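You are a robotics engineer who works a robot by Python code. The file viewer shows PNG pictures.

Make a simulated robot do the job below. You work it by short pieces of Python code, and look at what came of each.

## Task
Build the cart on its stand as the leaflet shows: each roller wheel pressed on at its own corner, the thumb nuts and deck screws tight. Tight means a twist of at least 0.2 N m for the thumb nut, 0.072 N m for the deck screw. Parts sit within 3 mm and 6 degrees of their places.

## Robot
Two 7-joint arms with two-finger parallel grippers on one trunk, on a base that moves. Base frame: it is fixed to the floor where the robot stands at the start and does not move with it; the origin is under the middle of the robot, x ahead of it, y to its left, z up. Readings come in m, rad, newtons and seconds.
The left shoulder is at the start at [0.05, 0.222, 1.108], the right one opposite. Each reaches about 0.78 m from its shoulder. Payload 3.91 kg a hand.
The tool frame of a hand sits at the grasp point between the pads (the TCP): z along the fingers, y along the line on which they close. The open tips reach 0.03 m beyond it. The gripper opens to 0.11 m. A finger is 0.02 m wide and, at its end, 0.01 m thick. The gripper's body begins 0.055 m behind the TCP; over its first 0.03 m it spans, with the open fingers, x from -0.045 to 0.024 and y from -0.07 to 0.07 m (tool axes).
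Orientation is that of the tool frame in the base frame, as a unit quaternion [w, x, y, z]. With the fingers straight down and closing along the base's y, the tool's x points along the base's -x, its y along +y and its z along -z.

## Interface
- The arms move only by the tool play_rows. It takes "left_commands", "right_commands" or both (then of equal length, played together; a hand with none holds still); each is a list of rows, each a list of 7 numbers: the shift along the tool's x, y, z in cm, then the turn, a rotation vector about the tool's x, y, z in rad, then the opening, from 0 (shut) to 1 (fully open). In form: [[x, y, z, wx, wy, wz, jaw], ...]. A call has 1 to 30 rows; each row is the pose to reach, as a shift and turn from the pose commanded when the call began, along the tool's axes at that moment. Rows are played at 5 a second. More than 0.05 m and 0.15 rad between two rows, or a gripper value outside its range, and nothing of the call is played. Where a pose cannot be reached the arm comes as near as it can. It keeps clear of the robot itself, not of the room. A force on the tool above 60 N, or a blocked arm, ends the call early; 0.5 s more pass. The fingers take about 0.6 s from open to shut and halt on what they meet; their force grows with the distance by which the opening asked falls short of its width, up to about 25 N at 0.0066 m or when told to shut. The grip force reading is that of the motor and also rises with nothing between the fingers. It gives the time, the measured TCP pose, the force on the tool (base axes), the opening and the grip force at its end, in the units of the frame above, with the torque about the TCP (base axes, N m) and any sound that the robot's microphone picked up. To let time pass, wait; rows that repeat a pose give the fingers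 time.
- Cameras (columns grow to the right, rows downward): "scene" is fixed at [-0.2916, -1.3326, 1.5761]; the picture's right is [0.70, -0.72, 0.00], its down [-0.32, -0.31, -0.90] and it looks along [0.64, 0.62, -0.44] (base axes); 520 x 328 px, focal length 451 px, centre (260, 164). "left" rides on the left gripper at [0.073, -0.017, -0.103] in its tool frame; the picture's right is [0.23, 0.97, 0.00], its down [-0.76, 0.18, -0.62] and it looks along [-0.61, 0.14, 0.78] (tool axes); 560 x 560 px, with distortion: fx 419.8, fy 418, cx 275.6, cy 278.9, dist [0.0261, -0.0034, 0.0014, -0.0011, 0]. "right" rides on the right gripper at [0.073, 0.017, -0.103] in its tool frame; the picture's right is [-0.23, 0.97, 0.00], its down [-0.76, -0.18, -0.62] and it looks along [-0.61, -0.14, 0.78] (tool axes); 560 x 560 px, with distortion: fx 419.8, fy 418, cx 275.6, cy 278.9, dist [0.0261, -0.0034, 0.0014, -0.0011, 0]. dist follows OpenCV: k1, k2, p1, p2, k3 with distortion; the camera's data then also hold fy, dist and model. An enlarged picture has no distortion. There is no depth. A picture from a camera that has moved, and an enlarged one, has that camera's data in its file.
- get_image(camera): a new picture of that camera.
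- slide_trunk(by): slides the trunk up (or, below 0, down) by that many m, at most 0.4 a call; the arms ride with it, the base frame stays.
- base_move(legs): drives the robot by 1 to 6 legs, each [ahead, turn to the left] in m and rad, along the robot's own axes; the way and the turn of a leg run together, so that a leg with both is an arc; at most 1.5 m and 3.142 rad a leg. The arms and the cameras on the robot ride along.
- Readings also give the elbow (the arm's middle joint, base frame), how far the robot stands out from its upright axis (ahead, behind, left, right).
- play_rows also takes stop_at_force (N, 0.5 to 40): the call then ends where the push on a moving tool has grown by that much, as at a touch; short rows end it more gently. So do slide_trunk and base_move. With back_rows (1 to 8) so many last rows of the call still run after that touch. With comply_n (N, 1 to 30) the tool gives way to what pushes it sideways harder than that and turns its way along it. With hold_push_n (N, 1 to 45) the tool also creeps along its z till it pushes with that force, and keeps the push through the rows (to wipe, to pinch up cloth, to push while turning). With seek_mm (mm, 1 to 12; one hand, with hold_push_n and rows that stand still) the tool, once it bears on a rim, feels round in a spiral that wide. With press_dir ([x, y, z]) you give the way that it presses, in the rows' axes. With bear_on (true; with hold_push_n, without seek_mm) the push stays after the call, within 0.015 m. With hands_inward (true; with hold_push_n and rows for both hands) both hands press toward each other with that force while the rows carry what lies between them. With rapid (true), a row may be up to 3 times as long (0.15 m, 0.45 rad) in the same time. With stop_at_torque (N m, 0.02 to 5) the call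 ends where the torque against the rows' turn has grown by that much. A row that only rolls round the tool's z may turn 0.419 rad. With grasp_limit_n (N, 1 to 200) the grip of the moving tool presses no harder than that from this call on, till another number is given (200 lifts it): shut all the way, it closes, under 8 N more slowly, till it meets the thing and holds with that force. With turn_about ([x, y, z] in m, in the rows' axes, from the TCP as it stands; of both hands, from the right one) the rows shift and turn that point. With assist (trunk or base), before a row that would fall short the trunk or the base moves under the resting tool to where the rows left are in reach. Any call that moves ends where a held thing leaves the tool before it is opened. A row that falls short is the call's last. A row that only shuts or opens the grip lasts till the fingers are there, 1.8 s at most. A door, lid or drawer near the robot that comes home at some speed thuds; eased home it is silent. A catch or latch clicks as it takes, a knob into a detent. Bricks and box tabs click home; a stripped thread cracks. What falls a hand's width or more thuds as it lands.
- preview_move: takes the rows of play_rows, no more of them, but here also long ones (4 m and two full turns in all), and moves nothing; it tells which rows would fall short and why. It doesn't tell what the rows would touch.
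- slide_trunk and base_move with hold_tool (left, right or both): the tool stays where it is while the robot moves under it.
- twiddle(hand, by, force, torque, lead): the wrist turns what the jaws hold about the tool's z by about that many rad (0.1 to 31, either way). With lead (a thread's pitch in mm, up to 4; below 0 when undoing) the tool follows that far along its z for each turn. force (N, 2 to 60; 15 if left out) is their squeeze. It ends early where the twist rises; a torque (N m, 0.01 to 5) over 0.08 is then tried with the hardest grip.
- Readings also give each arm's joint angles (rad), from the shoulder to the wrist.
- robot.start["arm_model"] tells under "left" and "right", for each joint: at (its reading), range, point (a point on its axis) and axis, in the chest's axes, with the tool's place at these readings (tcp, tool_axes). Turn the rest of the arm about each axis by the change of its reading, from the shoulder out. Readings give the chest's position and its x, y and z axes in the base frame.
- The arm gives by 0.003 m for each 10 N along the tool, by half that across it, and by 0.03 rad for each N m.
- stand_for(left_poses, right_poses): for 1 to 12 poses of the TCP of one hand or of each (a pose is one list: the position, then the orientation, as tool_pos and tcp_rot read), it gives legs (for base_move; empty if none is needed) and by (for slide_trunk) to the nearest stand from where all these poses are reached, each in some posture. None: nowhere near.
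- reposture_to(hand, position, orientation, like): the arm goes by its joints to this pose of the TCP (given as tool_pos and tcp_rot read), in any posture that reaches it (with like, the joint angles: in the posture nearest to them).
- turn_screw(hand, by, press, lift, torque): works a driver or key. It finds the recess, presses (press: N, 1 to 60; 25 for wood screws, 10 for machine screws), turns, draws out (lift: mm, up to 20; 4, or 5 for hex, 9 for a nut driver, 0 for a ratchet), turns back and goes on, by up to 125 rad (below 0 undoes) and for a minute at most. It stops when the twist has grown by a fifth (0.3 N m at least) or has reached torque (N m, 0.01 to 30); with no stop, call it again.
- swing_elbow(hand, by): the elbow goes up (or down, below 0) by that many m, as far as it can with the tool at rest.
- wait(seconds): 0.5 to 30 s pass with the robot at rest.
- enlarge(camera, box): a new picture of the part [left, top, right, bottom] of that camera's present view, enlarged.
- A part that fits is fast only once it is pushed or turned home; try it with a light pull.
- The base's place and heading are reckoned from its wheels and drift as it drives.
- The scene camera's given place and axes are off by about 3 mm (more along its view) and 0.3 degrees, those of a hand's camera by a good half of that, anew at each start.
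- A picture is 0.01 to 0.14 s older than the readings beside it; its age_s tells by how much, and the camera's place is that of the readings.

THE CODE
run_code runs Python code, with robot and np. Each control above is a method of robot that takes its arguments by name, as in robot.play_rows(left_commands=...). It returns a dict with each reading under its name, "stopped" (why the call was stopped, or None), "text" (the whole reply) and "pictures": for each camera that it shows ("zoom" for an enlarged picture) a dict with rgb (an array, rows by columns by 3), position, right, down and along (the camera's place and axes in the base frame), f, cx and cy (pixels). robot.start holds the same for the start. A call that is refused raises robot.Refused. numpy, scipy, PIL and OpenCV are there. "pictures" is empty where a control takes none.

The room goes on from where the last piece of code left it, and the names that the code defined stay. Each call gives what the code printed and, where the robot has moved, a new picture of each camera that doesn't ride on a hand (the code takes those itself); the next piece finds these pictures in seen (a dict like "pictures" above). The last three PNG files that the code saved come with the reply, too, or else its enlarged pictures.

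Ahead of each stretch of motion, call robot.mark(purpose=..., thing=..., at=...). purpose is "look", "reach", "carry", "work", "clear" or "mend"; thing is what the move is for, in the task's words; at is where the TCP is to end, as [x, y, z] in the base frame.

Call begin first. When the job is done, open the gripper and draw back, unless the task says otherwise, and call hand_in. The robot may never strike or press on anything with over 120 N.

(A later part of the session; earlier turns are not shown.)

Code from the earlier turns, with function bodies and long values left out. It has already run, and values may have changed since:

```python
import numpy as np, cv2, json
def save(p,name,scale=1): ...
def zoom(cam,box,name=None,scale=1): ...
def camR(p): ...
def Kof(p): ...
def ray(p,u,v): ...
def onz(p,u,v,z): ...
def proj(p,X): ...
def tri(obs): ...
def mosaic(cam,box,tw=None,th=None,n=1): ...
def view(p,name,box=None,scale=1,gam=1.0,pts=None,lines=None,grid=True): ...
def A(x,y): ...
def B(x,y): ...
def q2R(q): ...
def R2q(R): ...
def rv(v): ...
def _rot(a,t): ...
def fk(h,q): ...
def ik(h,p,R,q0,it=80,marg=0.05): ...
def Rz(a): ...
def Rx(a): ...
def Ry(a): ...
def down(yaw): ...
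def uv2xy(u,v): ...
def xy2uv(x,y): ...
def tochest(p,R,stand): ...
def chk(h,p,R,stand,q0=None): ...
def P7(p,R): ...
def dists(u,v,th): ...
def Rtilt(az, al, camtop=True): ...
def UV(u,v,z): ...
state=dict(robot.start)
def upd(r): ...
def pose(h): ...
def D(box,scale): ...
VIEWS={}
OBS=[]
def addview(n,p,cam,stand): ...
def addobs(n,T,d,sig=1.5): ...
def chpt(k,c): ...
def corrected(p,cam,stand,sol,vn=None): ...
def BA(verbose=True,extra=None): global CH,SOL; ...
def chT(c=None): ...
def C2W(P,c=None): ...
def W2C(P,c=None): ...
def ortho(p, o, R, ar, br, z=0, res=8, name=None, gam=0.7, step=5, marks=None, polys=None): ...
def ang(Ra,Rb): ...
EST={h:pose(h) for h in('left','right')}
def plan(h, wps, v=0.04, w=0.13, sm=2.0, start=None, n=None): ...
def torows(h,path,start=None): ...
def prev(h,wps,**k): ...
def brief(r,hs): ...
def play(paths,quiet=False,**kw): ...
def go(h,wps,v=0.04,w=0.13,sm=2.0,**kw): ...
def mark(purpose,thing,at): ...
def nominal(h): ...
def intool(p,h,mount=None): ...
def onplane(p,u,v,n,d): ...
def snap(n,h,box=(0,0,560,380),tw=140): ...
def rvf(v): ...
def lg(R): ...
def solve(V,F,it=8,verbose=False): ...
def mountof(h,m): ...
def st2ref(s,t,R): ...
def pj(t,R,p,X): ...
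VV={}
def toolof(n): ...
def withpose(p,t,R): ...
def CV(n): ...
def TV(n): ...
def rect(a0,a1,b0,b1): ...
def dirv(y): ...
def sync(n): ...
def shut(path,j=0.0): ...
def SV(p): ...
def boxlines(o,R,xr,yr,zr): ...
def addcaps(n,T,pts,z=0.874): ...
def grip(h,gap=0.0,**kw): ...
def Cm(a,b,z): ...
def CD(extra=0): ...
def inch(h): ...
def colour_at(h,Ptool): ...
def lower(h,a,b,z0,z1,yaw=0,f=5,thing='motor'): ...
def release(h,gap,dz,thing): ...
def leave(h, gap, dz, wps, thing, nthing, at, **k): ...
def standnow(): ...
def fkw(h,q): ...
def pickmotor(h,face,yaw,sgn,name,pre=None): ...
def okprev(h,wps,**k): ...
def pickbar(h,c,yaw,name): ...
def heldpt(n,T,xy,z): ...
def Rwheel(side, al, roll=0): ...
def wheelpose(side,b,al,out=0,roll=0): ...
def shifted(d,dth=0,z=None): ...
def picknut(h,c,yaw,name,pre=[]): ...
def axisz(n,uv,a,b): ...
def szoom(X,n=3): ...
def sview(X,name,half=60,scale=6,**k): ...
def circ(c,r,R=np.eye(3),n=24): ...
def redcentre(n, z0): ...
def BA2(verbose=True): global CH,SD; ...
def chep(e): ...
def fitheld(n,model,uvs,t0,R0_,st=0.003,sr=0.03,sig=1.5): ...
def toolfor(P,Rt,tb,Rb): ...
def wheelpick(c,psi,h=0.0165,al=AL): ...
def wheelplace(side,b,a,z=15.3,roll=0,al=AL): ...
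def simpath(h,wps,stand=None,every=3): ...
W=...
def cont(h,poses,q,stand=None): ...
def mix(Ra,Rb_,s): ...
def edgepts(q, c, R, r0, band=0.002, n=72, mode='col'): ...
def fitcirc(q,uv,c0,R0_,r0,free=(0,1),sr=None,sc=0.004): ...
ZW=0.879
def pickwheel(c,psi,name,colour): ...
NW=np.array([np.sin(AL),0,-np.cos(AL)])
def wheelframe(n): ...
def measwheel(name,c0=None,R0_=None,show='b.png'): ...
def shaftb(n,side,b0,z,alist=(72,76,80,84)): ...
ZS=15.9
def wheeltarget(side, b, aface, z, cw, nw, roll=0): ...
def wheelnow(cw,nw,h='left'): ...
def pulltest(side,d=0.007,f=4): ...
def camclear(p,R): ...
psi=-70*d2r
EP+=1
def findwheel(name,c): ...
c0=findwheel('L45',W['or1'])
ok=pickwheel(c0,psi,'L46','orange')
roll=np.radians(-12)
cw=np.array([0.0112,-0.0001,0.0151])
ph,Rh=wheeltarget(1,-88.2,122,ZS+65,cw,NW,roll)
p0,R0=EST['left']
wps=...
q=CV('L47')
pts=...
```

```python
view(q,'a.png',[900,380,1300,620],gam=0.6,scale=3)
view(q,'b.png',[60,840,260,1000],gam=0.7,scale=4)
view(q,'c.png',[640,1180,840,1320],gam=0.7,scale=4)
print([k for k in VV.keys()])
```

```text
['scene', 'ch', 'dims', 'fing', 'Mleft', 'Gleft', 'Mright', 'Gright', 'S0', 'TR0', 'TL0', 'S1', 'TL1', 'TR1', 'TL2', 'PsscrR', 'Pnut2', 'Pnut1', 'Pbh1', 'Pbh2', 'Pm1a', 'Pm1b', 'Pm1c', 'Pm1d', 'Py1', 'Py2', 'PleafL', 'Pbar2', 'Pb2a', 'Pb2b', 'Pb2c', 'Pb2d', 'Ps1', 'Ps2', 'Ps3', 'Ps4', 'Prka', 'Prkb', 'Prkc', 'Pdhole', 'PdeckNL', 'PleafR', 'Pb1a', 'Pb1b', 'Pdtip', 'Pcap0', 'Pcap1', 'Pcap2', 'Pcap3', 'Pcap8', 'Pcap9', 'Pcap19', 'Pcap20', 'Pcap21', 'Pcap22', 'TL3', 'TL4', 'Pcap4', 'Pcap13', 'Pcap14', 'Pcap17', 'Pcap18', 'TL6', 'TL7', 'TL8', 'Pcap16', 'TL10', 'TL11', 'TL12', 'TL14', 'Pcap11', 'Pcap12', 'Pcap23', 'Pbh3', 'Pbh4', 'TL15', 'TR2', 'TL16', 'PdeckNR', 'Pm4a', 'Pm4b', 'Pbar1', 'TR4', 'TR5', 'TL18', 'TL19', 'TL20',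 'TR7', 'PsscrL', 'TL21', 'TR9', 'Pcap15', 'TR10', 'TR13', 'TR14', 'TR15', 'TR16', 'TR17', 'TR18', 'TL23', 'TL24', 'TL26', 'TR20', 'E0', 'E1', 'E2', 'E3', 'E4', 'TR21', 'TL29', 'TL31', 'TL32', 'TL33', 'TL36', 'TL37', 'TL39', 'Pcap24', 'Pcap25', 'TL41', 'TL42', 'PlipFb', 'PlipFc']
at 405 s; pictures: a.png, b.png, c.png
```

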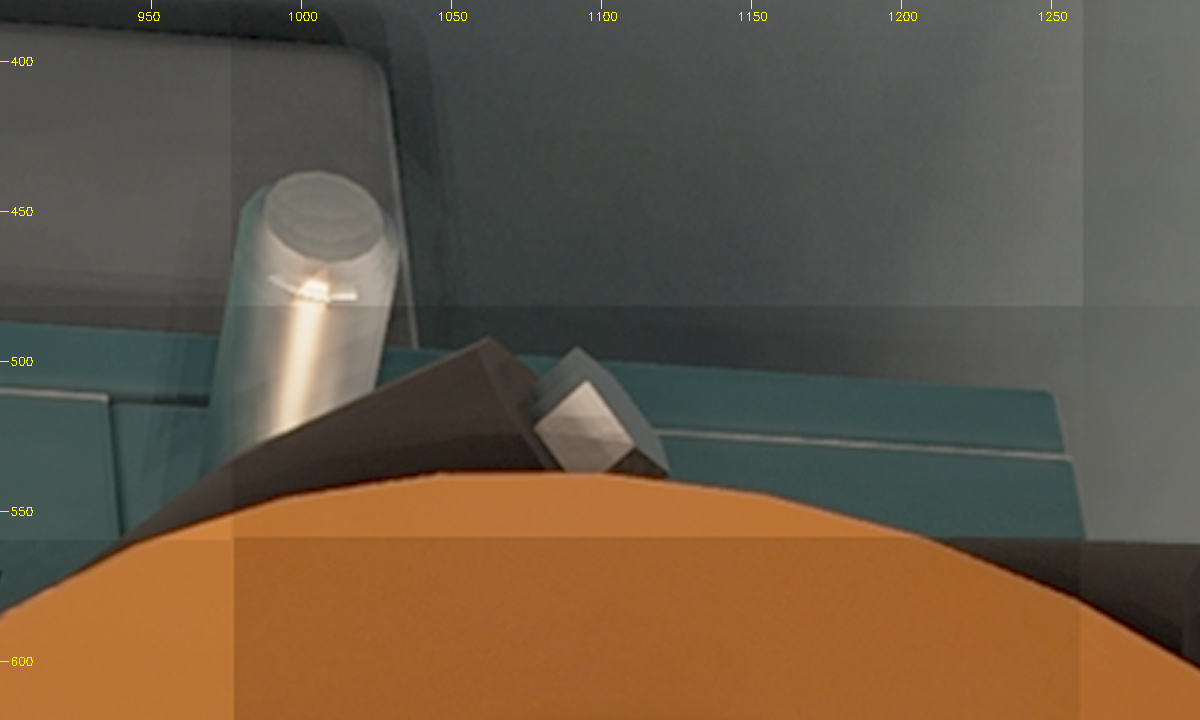

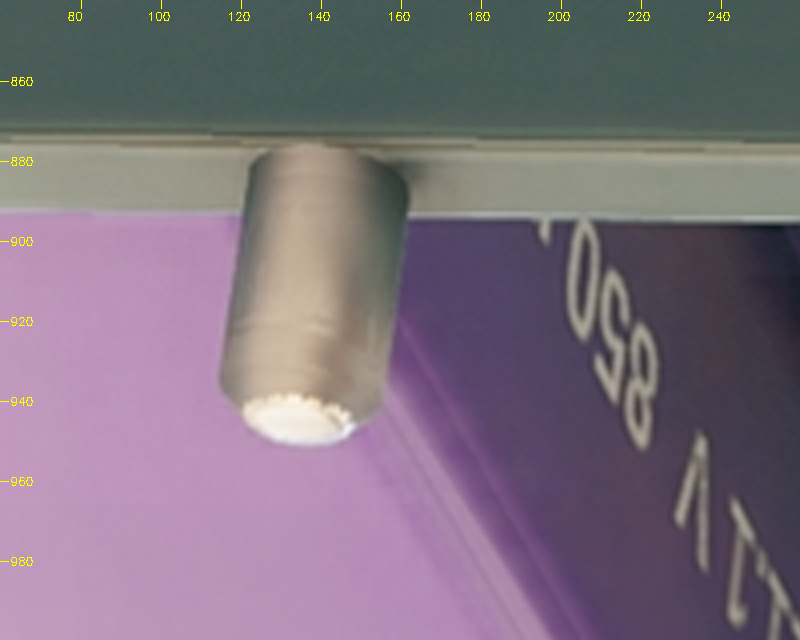

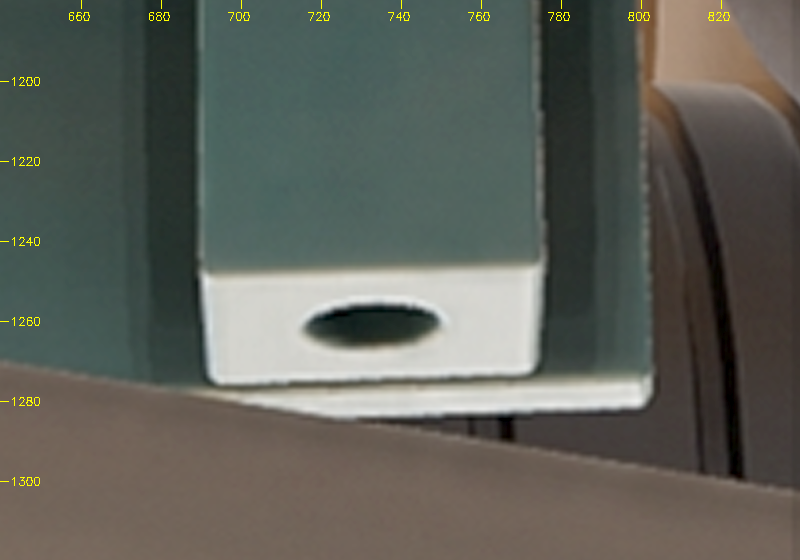

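```python
addobs('L47',D([900,380],3),{'cFR':(1052,391)})
addobs('L47',D([60,840],4),{'pinF':(298,420)})
addobs('L47',D([640,1180],4),{'postNR':(372,325)})
BA2(0); sync('L47'); print(CH, [np.round(VV['E%d'%e]*1000,2) for e in range(EP+1)])
q=CV('L47'); u,v=D([900,380],3)(323,216)
n=chT()[1][:,0]
for a in (87.5,88.5,89.5): print(a,np.round(W2C(onplane(q,u,v,Cm(a,0,0),n))*1000,2))
wheelnow(cw,NW)
```

```text
{'x': np.float64(0.5276368638541734), 'y': np.float64(-0.27446319586536827), 'z': np.float64(0.8782510541434877), 'yaw': np.float64(-0.13728423739996135), 'pa': np.float64(0.05411273392442567), 'pb': np.float64(0.058169360688366825), 'pz': np.float64(0.05701895372771351), 'sb': np.float64(0.08815571712966713), 'sz': np.float64(0.04427155161120706), 'na': np.float64(0.06423054050571557), 'nz': np.float64(0.06405849346544856), 'ba': np.float64(0.032009912838454765), 'bb1': np.float64(-0.006009006147603125), 'bb2': np.float64(-0.050043973269706665), 'bz': np.float64(0.020783936316543627), 'A': np.float64(0.06604772216913984), 'B': np.float64(0.12507862789225682)} [array([-0., -0., -0.]), array([ 0.77, -0.32, -4.33]), array([-0.62,  0.21, -4.34]), array([  0.56,   0.1 , -16.99]), array([  0.05,  -0.02, -17.02]), array([ 0.59,  0.55, -9.76])]
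87.5 [ -81.98 -199.14 -850.75]
88.5 [ -82.3  -199.17 -850.63]
89.5 [ -82.61 -199.19 -850.5 ]
disc [118.34 -89.11  82.15] normal yaw/pitch deg -0.69 0.22 bore mouth [ 88.84 -88.76  82.04]
at 405 s; pictures: none, as the robot has not moved
```

```python
def rayat(q,u,v,axis,val):
    # point of the pixel's ray with chassis coordinate axis = val (mm)
    o=W2C(np.array(q['position']))*1000; d=W2C(onz(q,u,v,0.85))*1000-o
    return o+d*(val-o[axis])/d[axis]
for a in (87.5,88.5,89.5): print(a,np.round(rayat(q,u,v,0,a),2))
```

```text
87.5 [ 87.5  -88.79  14.75]
88.5 [ 88.5  -88.56  15.78]
89.5 [ 89.5  -88.33  16.82]
at 405 s; pictures: none, as the robot has not moved
```

```python
p1,R1=wheeltarget(1,-88.4,122,ZS+50,cw,NW,roll); p2,R2=wheeltarget(1,-88.4,121.5,ZS+0.5,cw,NW,roll); print(camclear(p2,R2))
wps=[(p1,R1,None,0.012),(p2,R2,None,0.005)]
if okprev('left',wps):
    mark('carry','orange roller wheel',p2)
    r=go('left',wps,sm=1,stop_at_force=5)
    p=snap('L48','left'); q=CV('L48')
    pts={'postFR':Cm(54.1,-58.2,56.7),'pinF':Cm(64.25,0,63.7),'cFR':Cm(66.07,-125.1,0),'studR':Cm(0,-88.2,43.9),'shaft':Cm(88.5,-88.2,ZS),'postNR':Cm(-54.1,-58.2,56.7)}
    for k,v in pts.items(): print(k,np.round(proj(q,v)[0]))
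    view(q,'a.png',gam=0.7,scale=0.5)
```

```text
7.5
14 rows: every row is in reach
left err mm [ 0.4  0.1 -1.7] mrad [-1.  -8.9 -3.3]
t=408.4 left pos [0.6334, -0.3744, 0.911] gap 0.0689 grip 25.2 F [-0.6, 1.0, -0.3] T [-0.01, 0.03, 0.02] q [1.24, -0.11, -1.5, 0.63, -1.38, 1.5, 0.82]
  >> left joints allow a turn about the tool's z of: [3.665, -2.094]
L48 mount [  72.6  -16.7 -103.9] [-1.3  1.1 -0.8]
postFR [ 743. 1542.]
pinF [  46. 1650.]
cFR [1324.  988.]
studR [ 964. 1509.]
shaft [1060. 1018.]
postNR [ 735. 1678.]
at 408 s; pictures: scene, a.png
```

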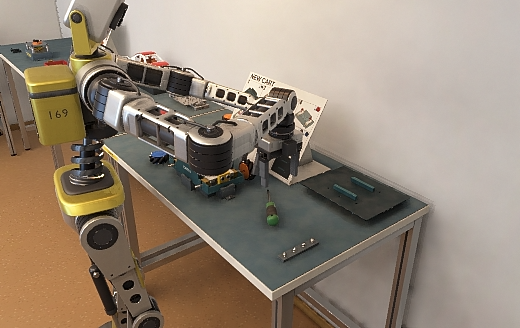

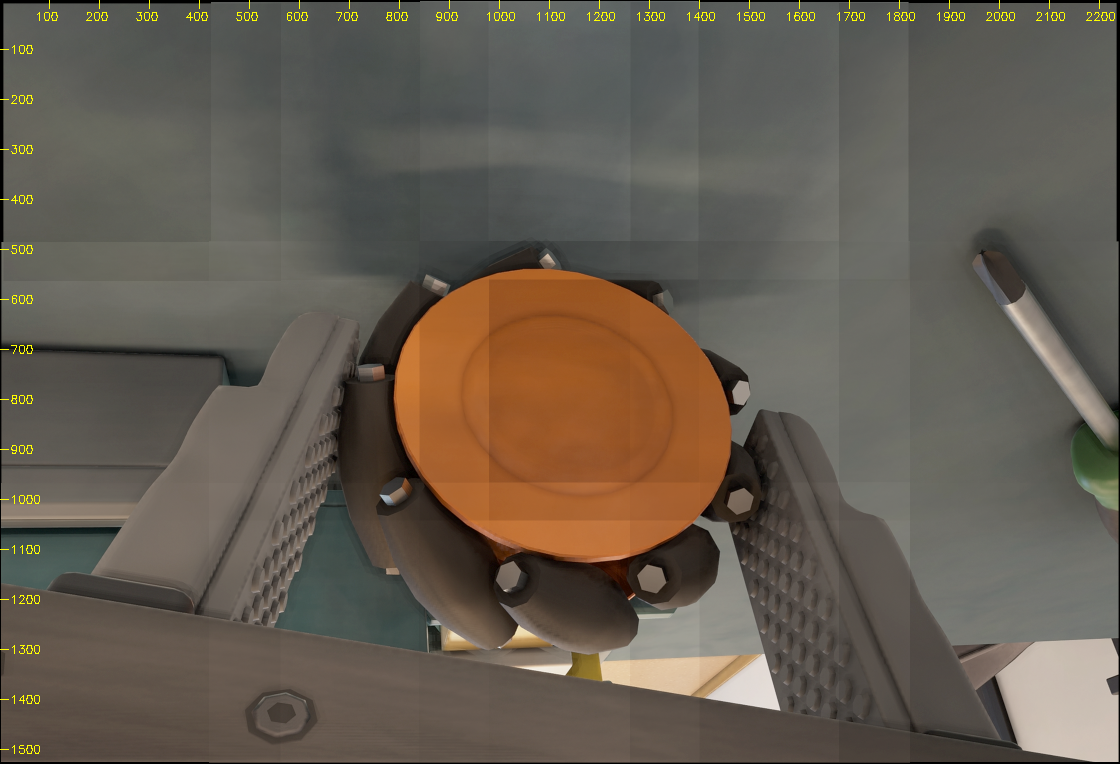

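```python
for k in ['lipFa','lipFb','lipFc','dtip']:
    print(k,[(o[0],np.round(o[2])) for o in OBS if o[1]==k], np.round(W2C(VV['P'+k])*1000,1) if 'P'+k in VV else None)
view(CV('L47'),'a.png',[380,160,580,560],gam=0.6,scale=2)
view(q,'b.png',[300,660,540,840],gam=0.6,scale=3)
view(q,'c.png',[780,1200,1020,1340],gam=0.6,scale=4)
```

```text
lipFa [('L41', array([1550.,  432.]))] None
lipFb [('L41', array([1945.,  516.])), ('L42', array([1987.,  923.]))] [ 74.1 -29.5 -28.2]
lipFc [('L41', array([1946.,  753.])), ('L42', array([1987., 1213.]))] [ 67.7 -29.2   8.7]
dtip [('R0', array([ 69., 957.])), ('R1', array([2163., 1266.])), ('S0', array([955., 543.])), ('L6', array([372., 958.]))] [ 122.5 -178.3  -24.1]
at 408 s; pictures: a.png, b.png, c.png
```

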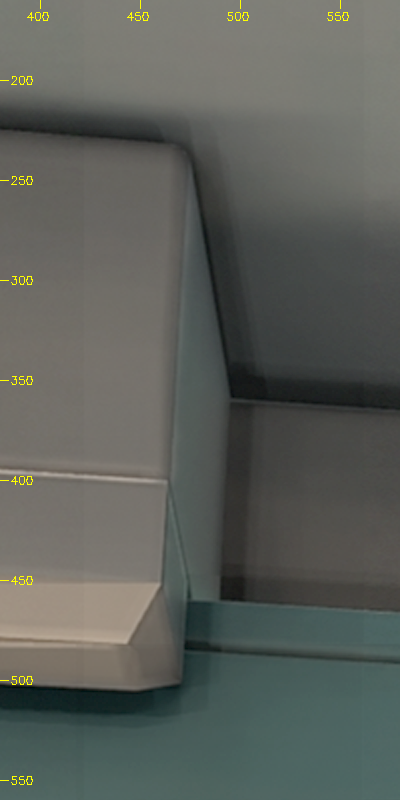

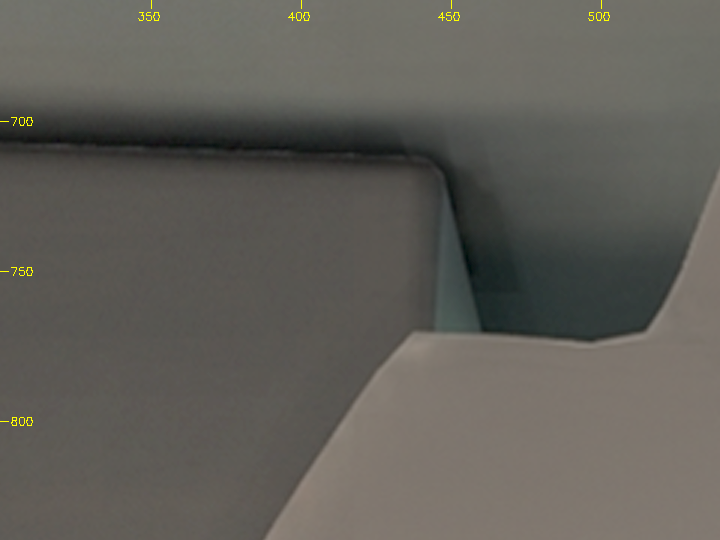

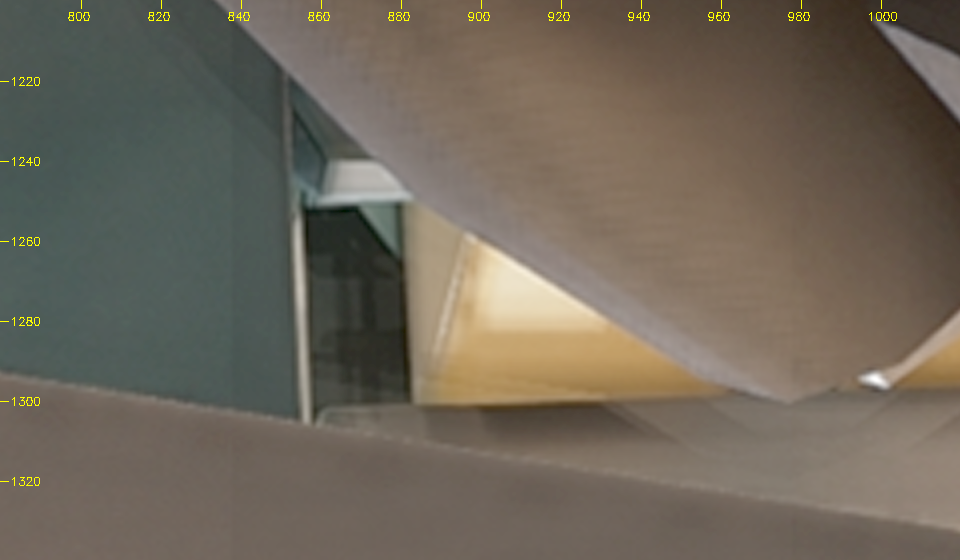

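```python
addobs('L47',D([380,160],2),{'lipFb':(186,147)})
addobs('L48',D([300,660],3),{'lipFb':(439,160)})
print('by EST'); wheelnow(cw,NW); e0=EST['left']
BA2(0); sync('L48'); wheelnow(cw,NW); print(np.round(W2C(VV['PlipFb'])*1000,1))
q47=CV('L47'); print(np.round(rayat(q47,*D([900,380],3)(323,216),0,88.5),2))
view(CV('L48'),'a.png',[1900,440,2140,660],gam=0.7,scale=3); print(proj(CV('L48'),VV['Pdtip']))
```

```text
by EST
disc [121.5 -88.4  16.4] normal yaw/pitch deg 0.0 0.0 bore mouth [ 92.  -88.4  16.4]
disc [122.27 -89.12  14.53] normal yaw/pitch deg -0.17 0.46 bore mouth [ 92.77 -89.03  14.3 ]
[ 74.3 -29.6 -28.1]
[ 88.5  -88.57  15.77]
[[1970.9481  499.7204]]
at 408 s; pictures: a.png
```

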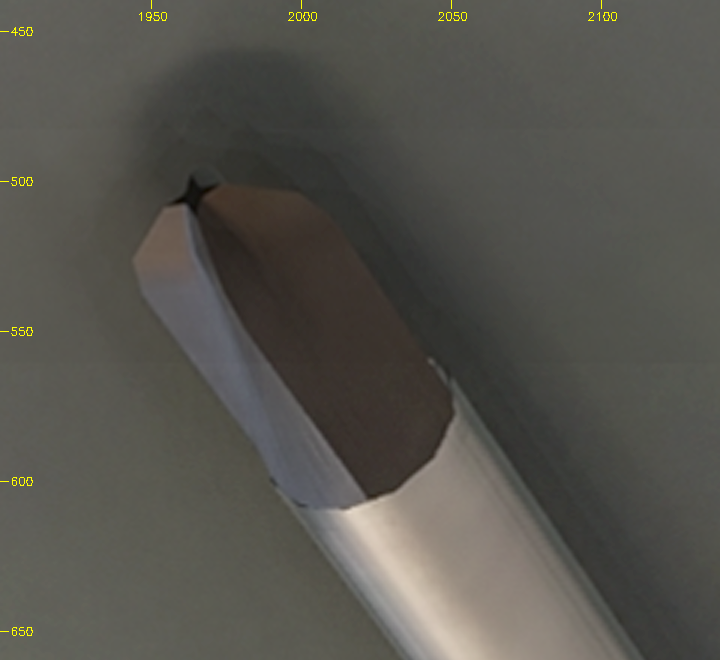

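```python
addobs('L48',D([1900,440],3),{'dtip':(192,193)},sig=3)
BA2(0); sync('L48'); wheelnow(cw,NW)
pa,Ra=wheeltarget(1,-88.5,120,16.3,cw,NW,roll); pb,Rb=wheeltarget(1,-88.5,94,16.3,cw,NW,roll)
mark('work','orange roller wheel',wheeltarget(1,-88.5,96,16.3,cw,NW,roll)[0])
r=go('left',[(pa,Ra),(pb,Rb)],v=0.003,sm=1,stop_at_force=6); print(r['text'][:600]); wheelnow(cw,NW)
p=snap('L49','left'); view(p,'a.png',gam=0.7,scale=0.5)
```

```text
disc [122.52 -89.17  14.66] normal yaw/pitch deg -0.15 0.46 bore mouth [ 93.02 -89.1   14.42]
left err mm [ 4.3 -1.9 -0.1] mrad [-1.7 -4.5  0.6]
STOPPED stopped in row 11 (left hand): the force on the tool changed by as much as was asked; the commanded pose now lies on the row's line, as far along as the tool got
t=411.2 left pos [0.61, -0.3726, 0.9126] gap 0.0689 grip 24.5 F [-0.2, -1.1, -3.5] T [-0.12, -0.22, -0.06] q [1.22, -0.03, -1.51, 0.85, -1.39, 1.46, 0.95]
  >> left joints allow a turn about the tool's z of: [3.84, -2.094] | heard: snap | stopped in row 11 (left hand): the force on the tool changed by as much as was asked; the commanded pose now lies on the row's line, as far along as the tool got
time: 411.2
left_tool_pos: [0.61, -0.3726, 0.9126]
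left_tcp_rot: [0.087, 0.966, -0.09, -0.228]
left_ft_force: [-0.2, -1.1, -3.5]
left_torque: [-0.12, -0.22, -0.06]
left_finger_gap: 0.0689
left_finger_force: 24.5
left_joint angles: [1.223, -0.028, -1.508, 0.852, -1.388, 1.464, 0.948]
left_elbow: [0.5776, -0.0944, 1.1346]
right_tool_pos: [0.4996, -0.6298, 1.0301]
right_tcp_rot: [-0.003, 0.75, 0.662, 0.0]
right_ft_force: [-0.2, 0.4, -0.8]
right_torque: [-0.01, -0.01, 0.0]
right_finger_gap: 0.0897
right_finger_force: 0.1
right_joint angles: [1.239, 1.197, -1.22, 1.833, -1.672, 1.642, -1.138]
right
disc [ 98.59 -89.81  16.25] normal yaw/pitch deg 0.04 0.27 bore mouth [ 69.09 -89.83  16.11]
L49 mount [  73.1  -17.9 -105.3] [ 1.2  2.3 -2.4]
at 411 s; pictures: scene, a.png
```

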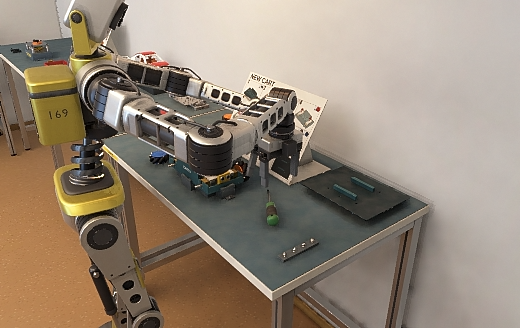

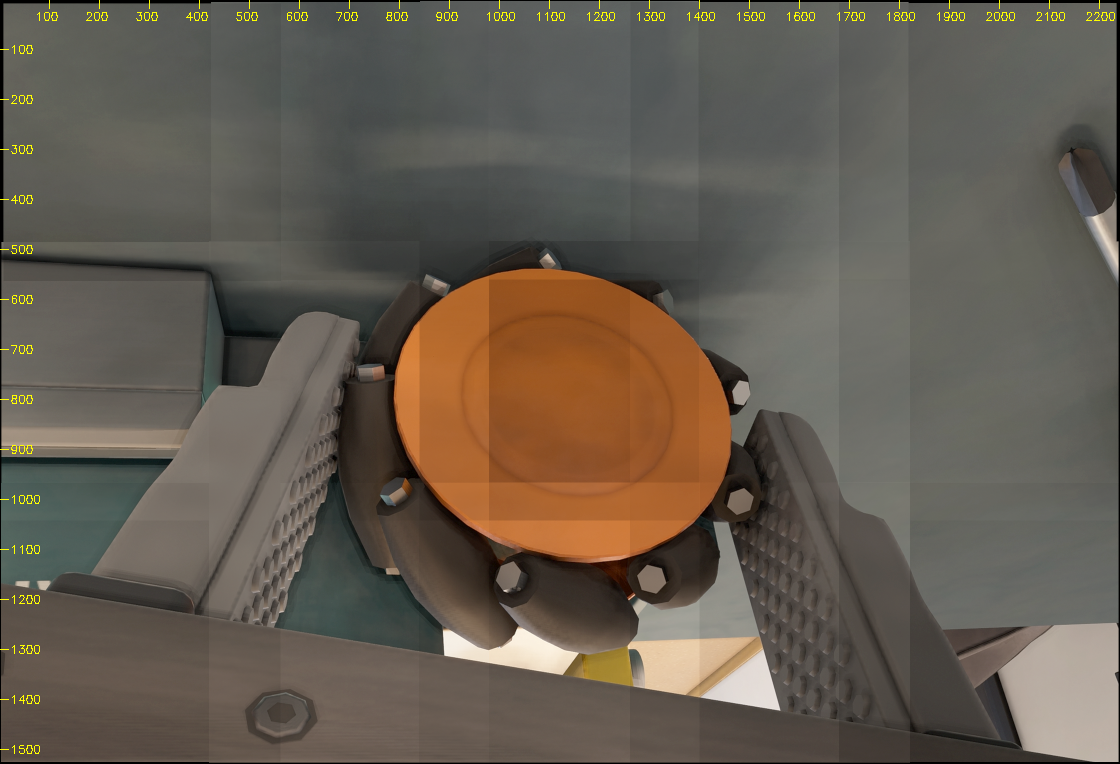

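```python
q=CV('L49'); view(q,'a.png',[340,480,540,720],gam=0.6,scale=3); view(q,'b.png',[2060,240,2240,420],gam=0.7,scale=3); view(q,'c.png',[780,1200,1340,1400],gam=0.7,scale=2); measwheel('L49',show=None)
```

```text
circle: n 69 inl 39 x [ 0.9  -0.25 -0.19 -0.  ] tilt deg [ 0.18 -0.13]
circle: n 70 inl 48 x [-0.02  0.01 -0.02 -0.  ] tilt deg [-0.05 -0.01]
circle: n 71 inl 51 x [-0.15  0.04 -0.18 -0.  ] tilt deg [-0.05  0.07]
disc centre [10.92 -0.21 14.86] pitch 64.07 side -0.08
at 411 s; pictures: a.png, b.png, c.png
```

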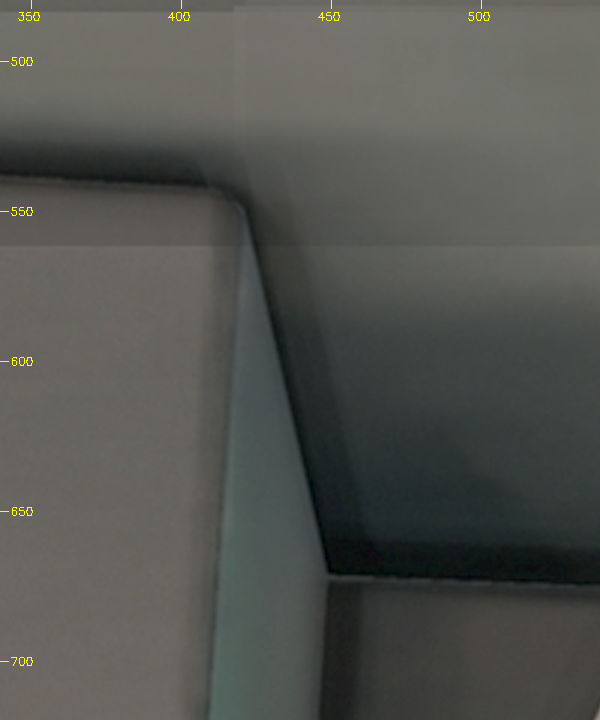

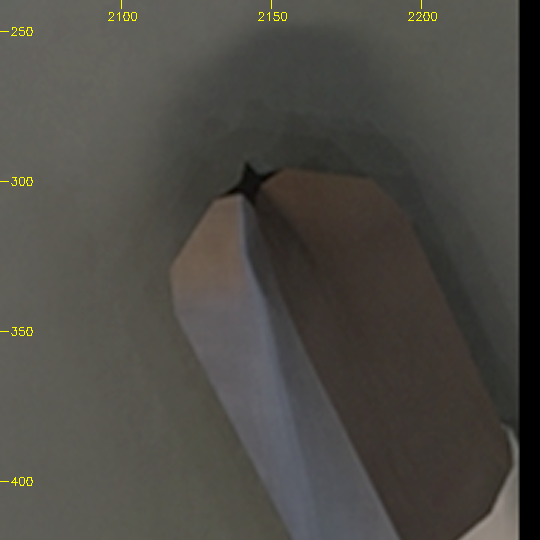

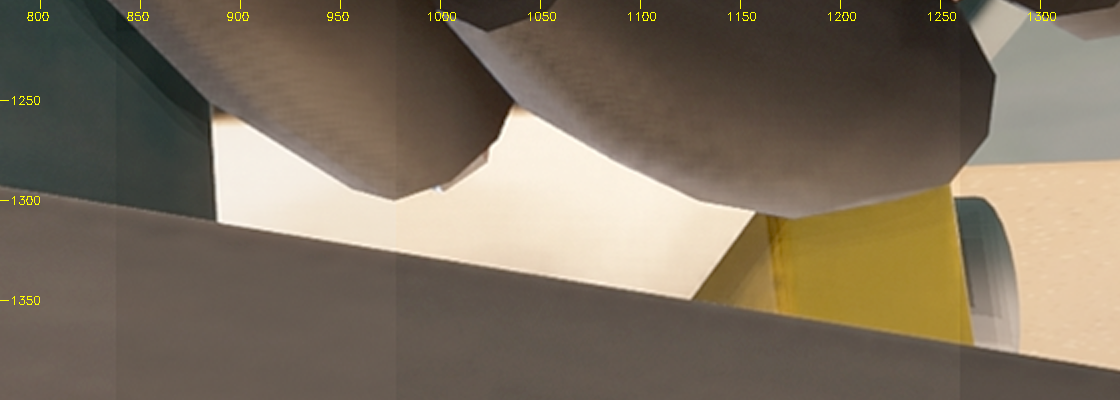

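```python
addobs('L49',D([340,480],3),{'lipFb':(236,194)})
addobs('L49',D([2060,240],3),{'dtip':(250,182)},sig=3)
BA2(0); sync('L49'); wheelnow(cw,NW)
# chassis far wall's bottom edge vs. prediction (lip top edge hides it) : use the wall's vertical notch edge
q=CV('L49'); 
view(q,'a.png',[0,700,1400,1450],gam=0.6,scale=0.8,lines=[np.array([Cm(66.07,b,z) for b,z in [(0,0),(-125.1,0)]]),np.array([Cm(66.07,b,z) for b,z in [(0,57),(-64,57)]])])
```

```text
disc [ 99.36 -88.48  15.83] normal yaw/pitch deg 0.08 0.28 bore mouth [ 69.86 -88.52  15.68]
at 411 s; pictures: a.png
```

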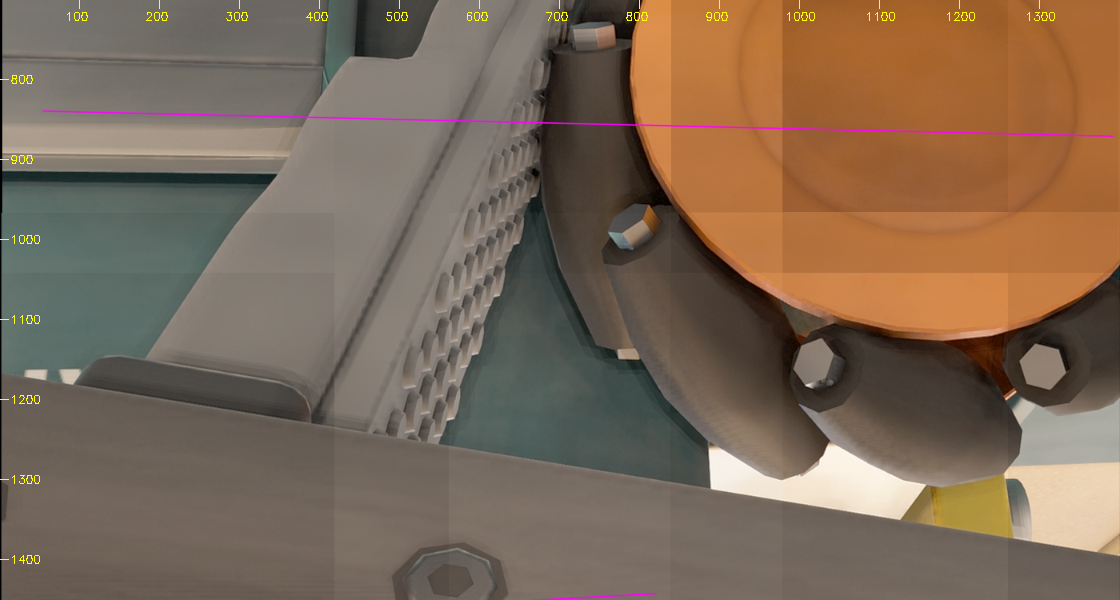

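```python
q47=CV('L47'); view(q47,'a.png',[0,620,420,780],gam=0.7,scale=3); view(q,'b.png',[0,1120,160,1220],gam=0.7,scale=6)
for uv in [(33,1163),(57,1163),(73,1164),(98,1164),(886,1270)]:
    P=rayat(q,*uv,0,66.07); print(np.round(P,1),np.round(proj(q47,Cm(*P))[0]),np.round(proj(CV('L48'),Cm(*P))[0]))
print(np.round(rayat(CV('L48'),852,1240,0,66.07),1))
```

```text
[66.1 -2.5 30.9] [192. 665.] [ 115. 1277.]
[66.1 -4.2 30.9] [209. 666.] [ 136. 1276.]
[66.1 -5.4 31. ] [221. 667.] [ 150. 1277.]
[66.1 -7.2 31. ] [240. 668.] [ 171. 1277.]
[ 66.1 -70.2  42.3] [838. 770.] [ 860. 1362.]
[ 66.1 -70.1  29.4]
at 411 s; pictures: a.png, b.png
```

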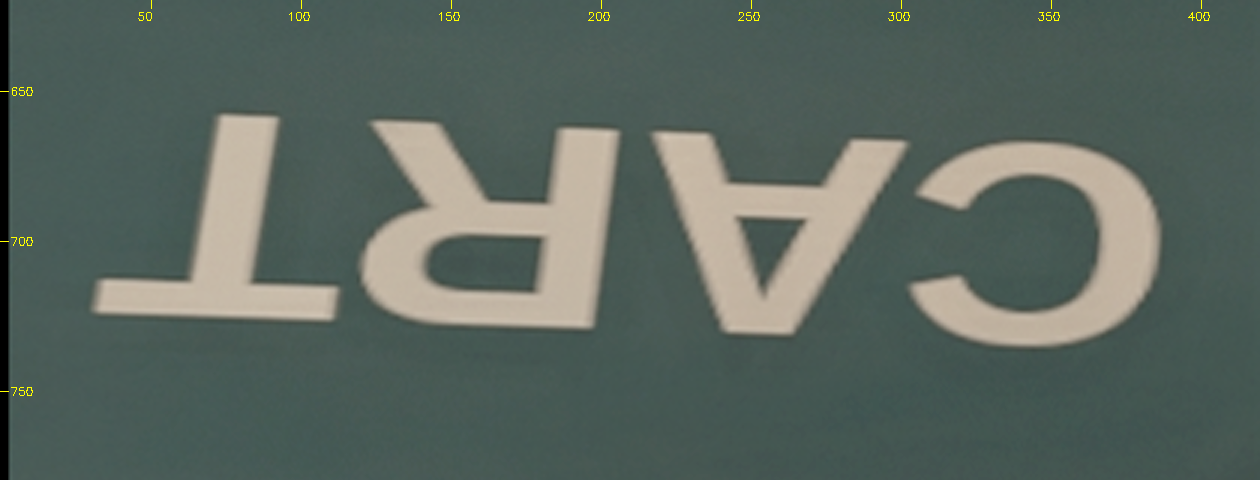

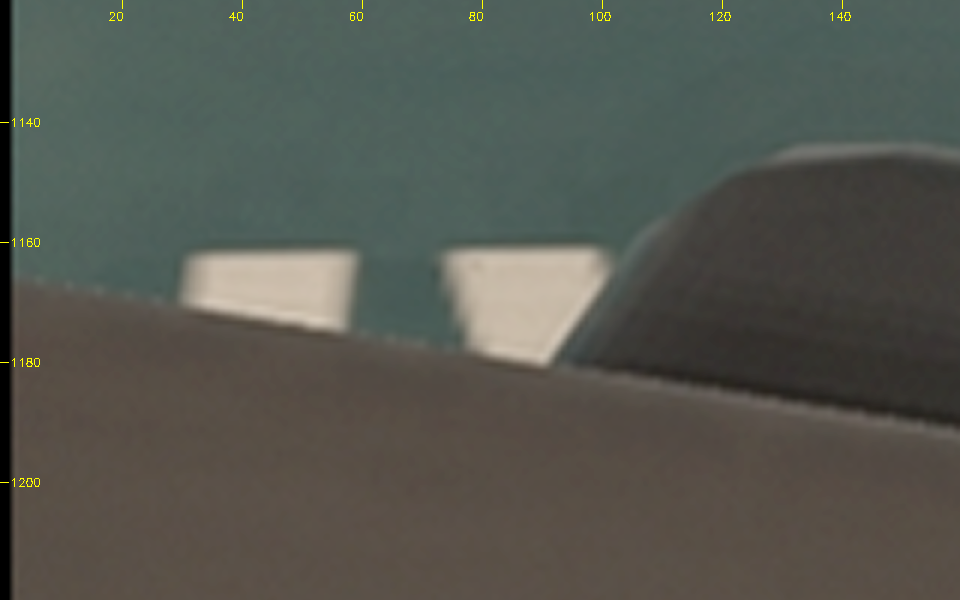

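```python
pb,Rb=wheeltarget(1,-88.5,91,15.9,cw,NW,roll)
mark('work','orange roller wheel',wheeltarget(1,-88.5,96,15.9,cw,NW,roll)[0])
r=go('left',[(pb,Rb)],v=0.0015,sm=1,stop_at_force=12); wheelnow(cw,NW)
p=snap('L50','left'); q=CV('L50'); view(q,'a.png',[0,400,1120,1450],gam=0.6,scale=0.8); view(q,'b.png',[0,1100,160,1220],gam=0.7,scale=6); view(q,'c.png',[340,460,540,700],gam=0.6,scale=3); measwheel('L50',show=None)
```

```text
left err mm [ 7.2 -1.9  0.3] mrad [ 0.1 -3.8  8.5]
STOPPED stopped in row 5 (left hand): the force on the tool changed by as much as was asked; the commanded pose now lies on the row's line, as far along as the tool got
t=412.7 left pos [0.6099, -0.3723, 0.9126] gap 0.0689 grip 25.1 F [2.6, -2.2, -5.5] T [-0.11, -0.1, -0.01] q [1.22, -0.02, -1.51, 0.86, -1.39, 1.46, 0.95]
  >> left joints allow a turn about the tool's z of: [3.84, -2.094] | stopped in row 5 (left hand): the force on the tool changed by as much as was asked; the commanded pose now lies on the row's line, as far along as the tool got
disc [ 98.53 -89.36  16.19] normal yaw/pitch deg 0.48 0.21 bore mouth [ 69.03 -89.61  16.08]
L50 mount [  73.8  -18.8 -104.7] [ 0.3 -2.   1.1]
circle: n 71 inl 39 x [ 0.94 -0.27 -0.16 -0.  ] tilt deg [ 0.17 -0.02]
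circle: n 70 inl 46 x [-0.02  0.01 -0.02 -0.  ] tilt deg [-0.08  0.01]
circle: n 72 inl 53 x [-0.13  0.05 -0.17 -0.  ] tilt deg [-0.09  0.09]
disc centre [10.94 -0.2  14.79] pitch 63.93 side -0.01
at 413 s; pictures: scene, a.png, b.png, c.png
```

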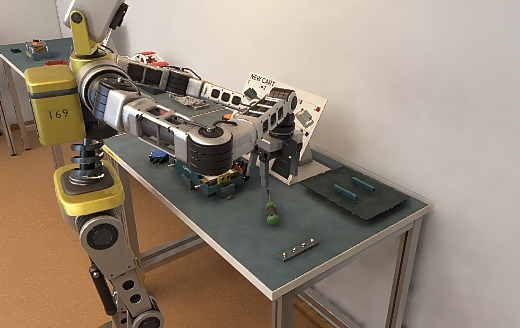

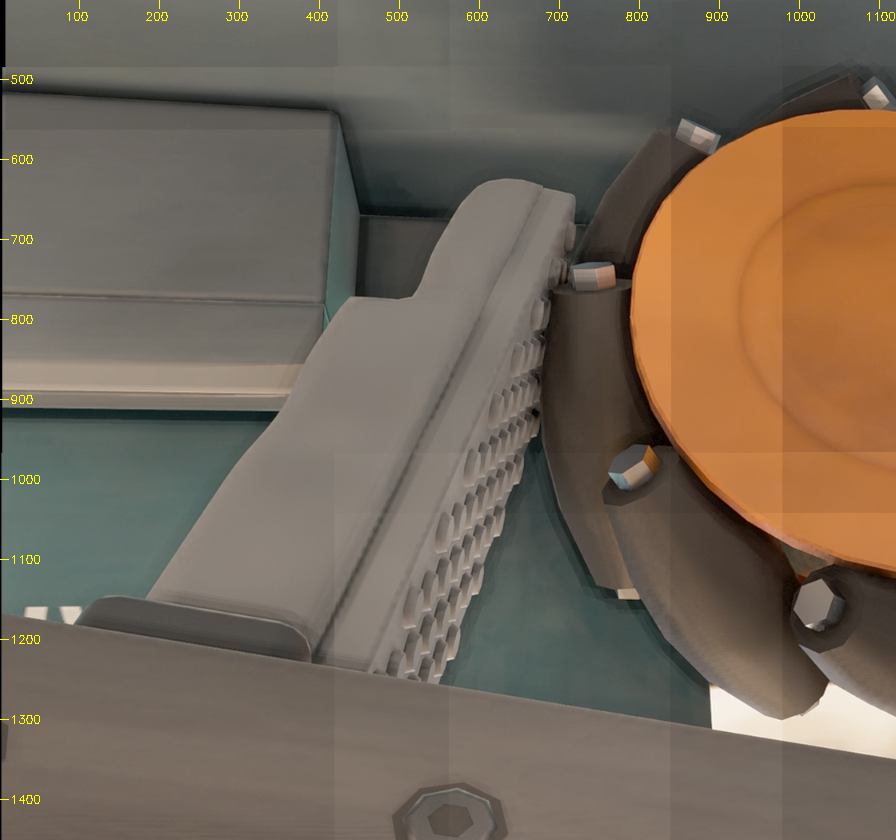

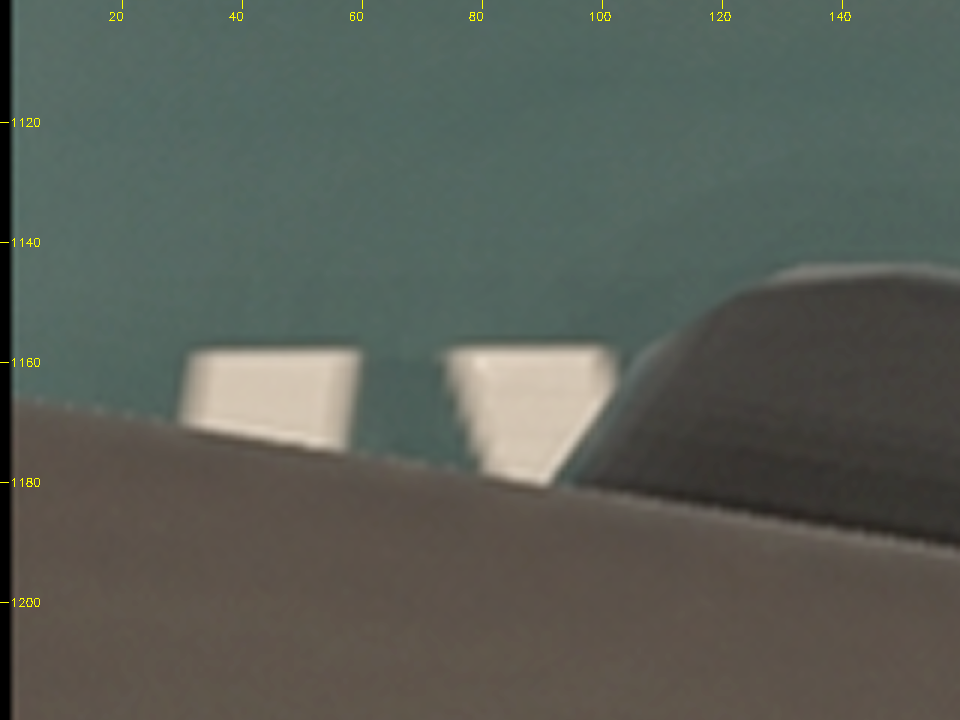

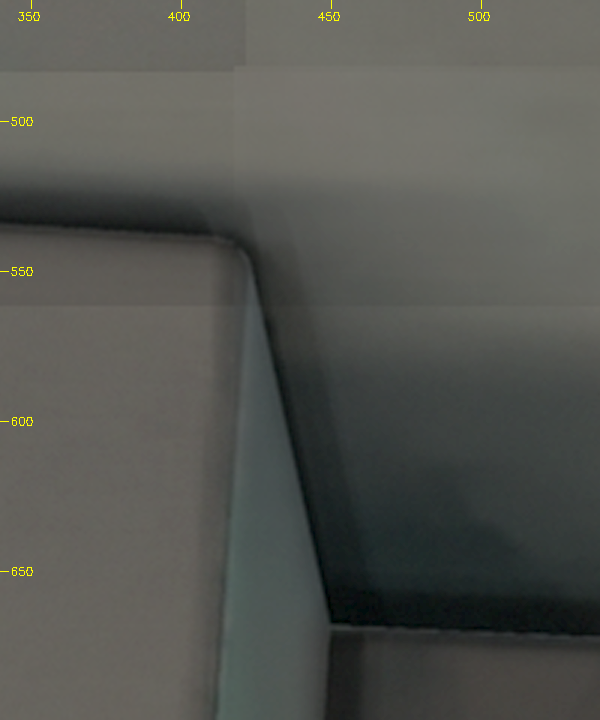

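```python
print([n for n in VIEWS if n.startswith('L4')])
for n,f in (('L43','a.png'),('L44','b.png')):
    if n in VIEWS:
        print(n,VIEWS[n].get('ep'),np.round(W2C(VIEWS[n]['tool'][0])*1000,1)); view(CV(n),f,gam=0.7,scale=0.5)
t,R=EST['left']
for x in(-.01,.01):
    for y in(-.0345,.0345): print(np.round(W2C(t+R@np.array([x,y,.03]))*1000,1))
for x in(-.045,.024):
    for y in(-.07,.07): print(np.round(W2C(t+R@np.array([x,y,-.055]))*1000,1))
```

```text
['L4', 'L40', 'L41', 'L42', 'L43', 'L44', 'L45', 'L46', 'L47', 'L48', 'L49']
L43 5 [92.8 87.2 34.7]
L44 5 [95.8 86.6 35.1]
[ 72.7 -56.8   5. ]
[  73.2 -124.3   19.3]
[ 90.7 -58.4  -3.6]
[  91.2 -125.9   10.7]
[77.7 -3.  87.4]
[  78.8 -139.9  116.4]
[139.9  -8.7  58. ]
[ 141.  -145.7   87. ]
at 413 s; pictures: a.png, b.png
```

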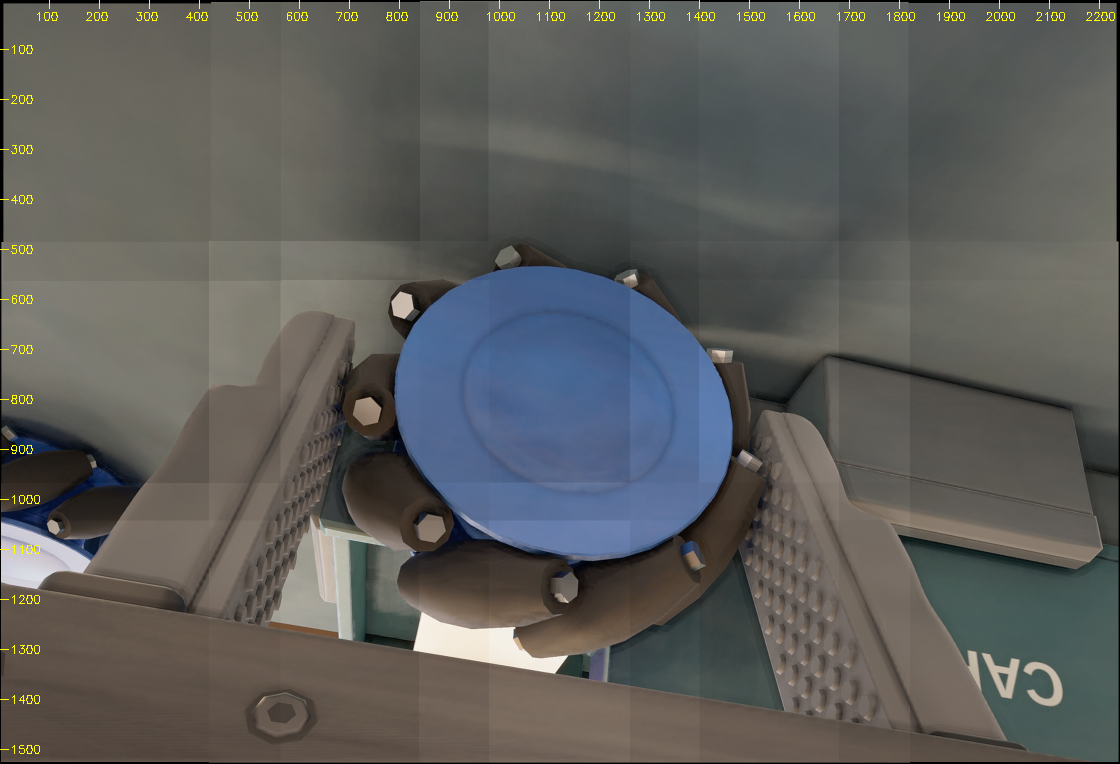

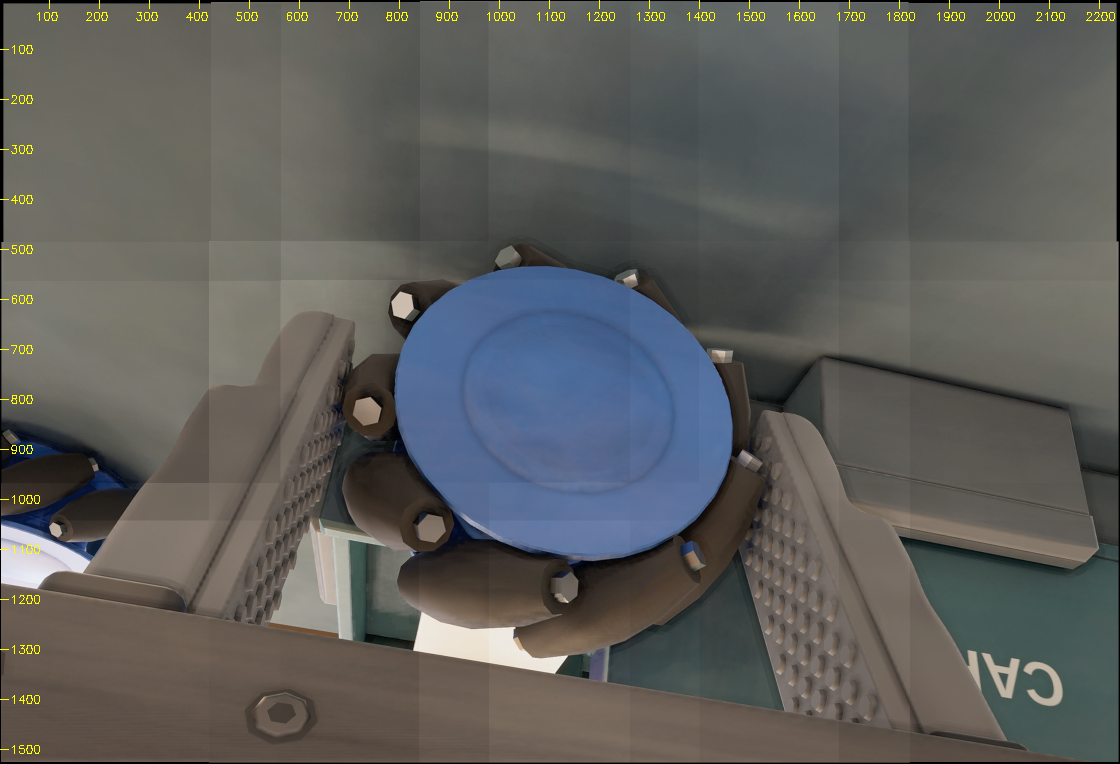

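```python
mark('work','orange roller wheel',EST['left'][0])
r=pulltest(1,f=7)
p=snap('L51','left'); view(p,'b.png',[0,1100,160,1220],gam=0.7,scale=6)
# next: orange wheel 2
c2=np.r_[W['or2'],ZW]
for ps in (-30,-40,-50,-20):
    pp,Rp_=wheelpick(c2,np.radians(ps)); print(ps,np.round(pp,3),np.round(W2C(pp)*1000),robot.stand_for(left_poses=[P7(pp,Rp_),P7(pp+[0,0,0.05],Rp_)])['text'][:200])
```

```text
left err mm [-3.7  3.2  0.2] mrad [ 1.3 12.2  0.7]
STOPPED stopped in row 5 (left hand): the force on the tool changed by as much as was asked; the commanded pose now lies on the row's line, as far along as the tool got
t=414.1 left pos [0.6131, -0.3701, 0.9128] gap 0.0686 grip 24.5 F [-0.6, 1.6, -3.1] T [-0.02, 0.0, 0.15] q [1.22, -0.04, -1.5, 0.83, -1.38, 1.47, 0.94]
  >> left joints allow a turn about the tool's z of: [3.84, -2.094] | stopped in row 5 (left hand): the force on the tool changed by as much as was asked; the commanded pose now lies on the row's line, as far along as the tool got
moved mm 2.87
L51 mount [  72.4  -16.1 -103.4] [0.  0.5 0.5]
-30 [0.926 0.076 0.875] [346. 402.  -3.] legs: [[0.0, -1.571], [-0.075, 0.0], [0.0, 1.571]]
by: -0.1
-40 [0.928 0.079 0.875] [348. 405.  -3.] legs: [[0.0, -1.571], [-0.075, 0.0], [0.0, 1.571]]
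by: -0.2
-50 [0.93  0.081 0.875] [350. 408.  -3.] legs: [[0.0, -1.571], [-0.15, 0.0], [0.0, 1.571]]
by: -0.2
-20 [0.924 0.073 0.875] [345. 399.  -3.] legs: []
by: -0.2
at 414 s; pictures: scene, b.png
```

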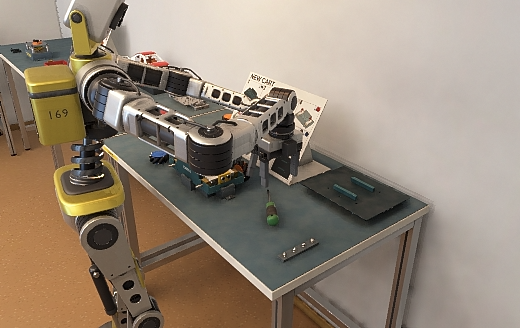

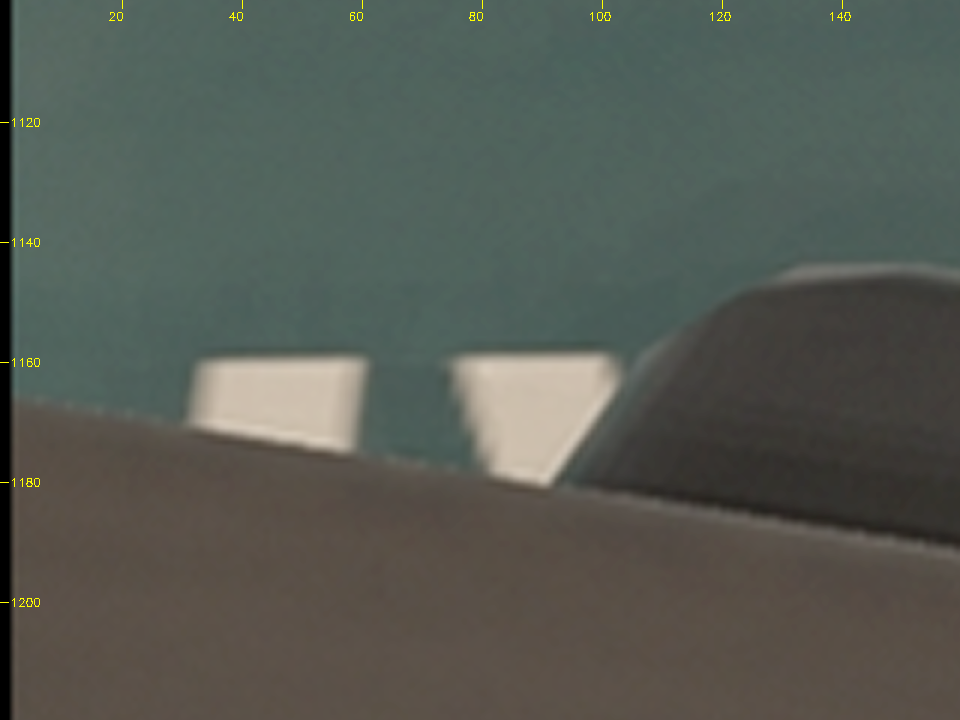

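```python
print(standnow())
```

```text
(0.2032, -0.1759, np.float64(-0.30606457428813877), 1.2345)
at 414 s; pictures: none, as the robot has not moved
```

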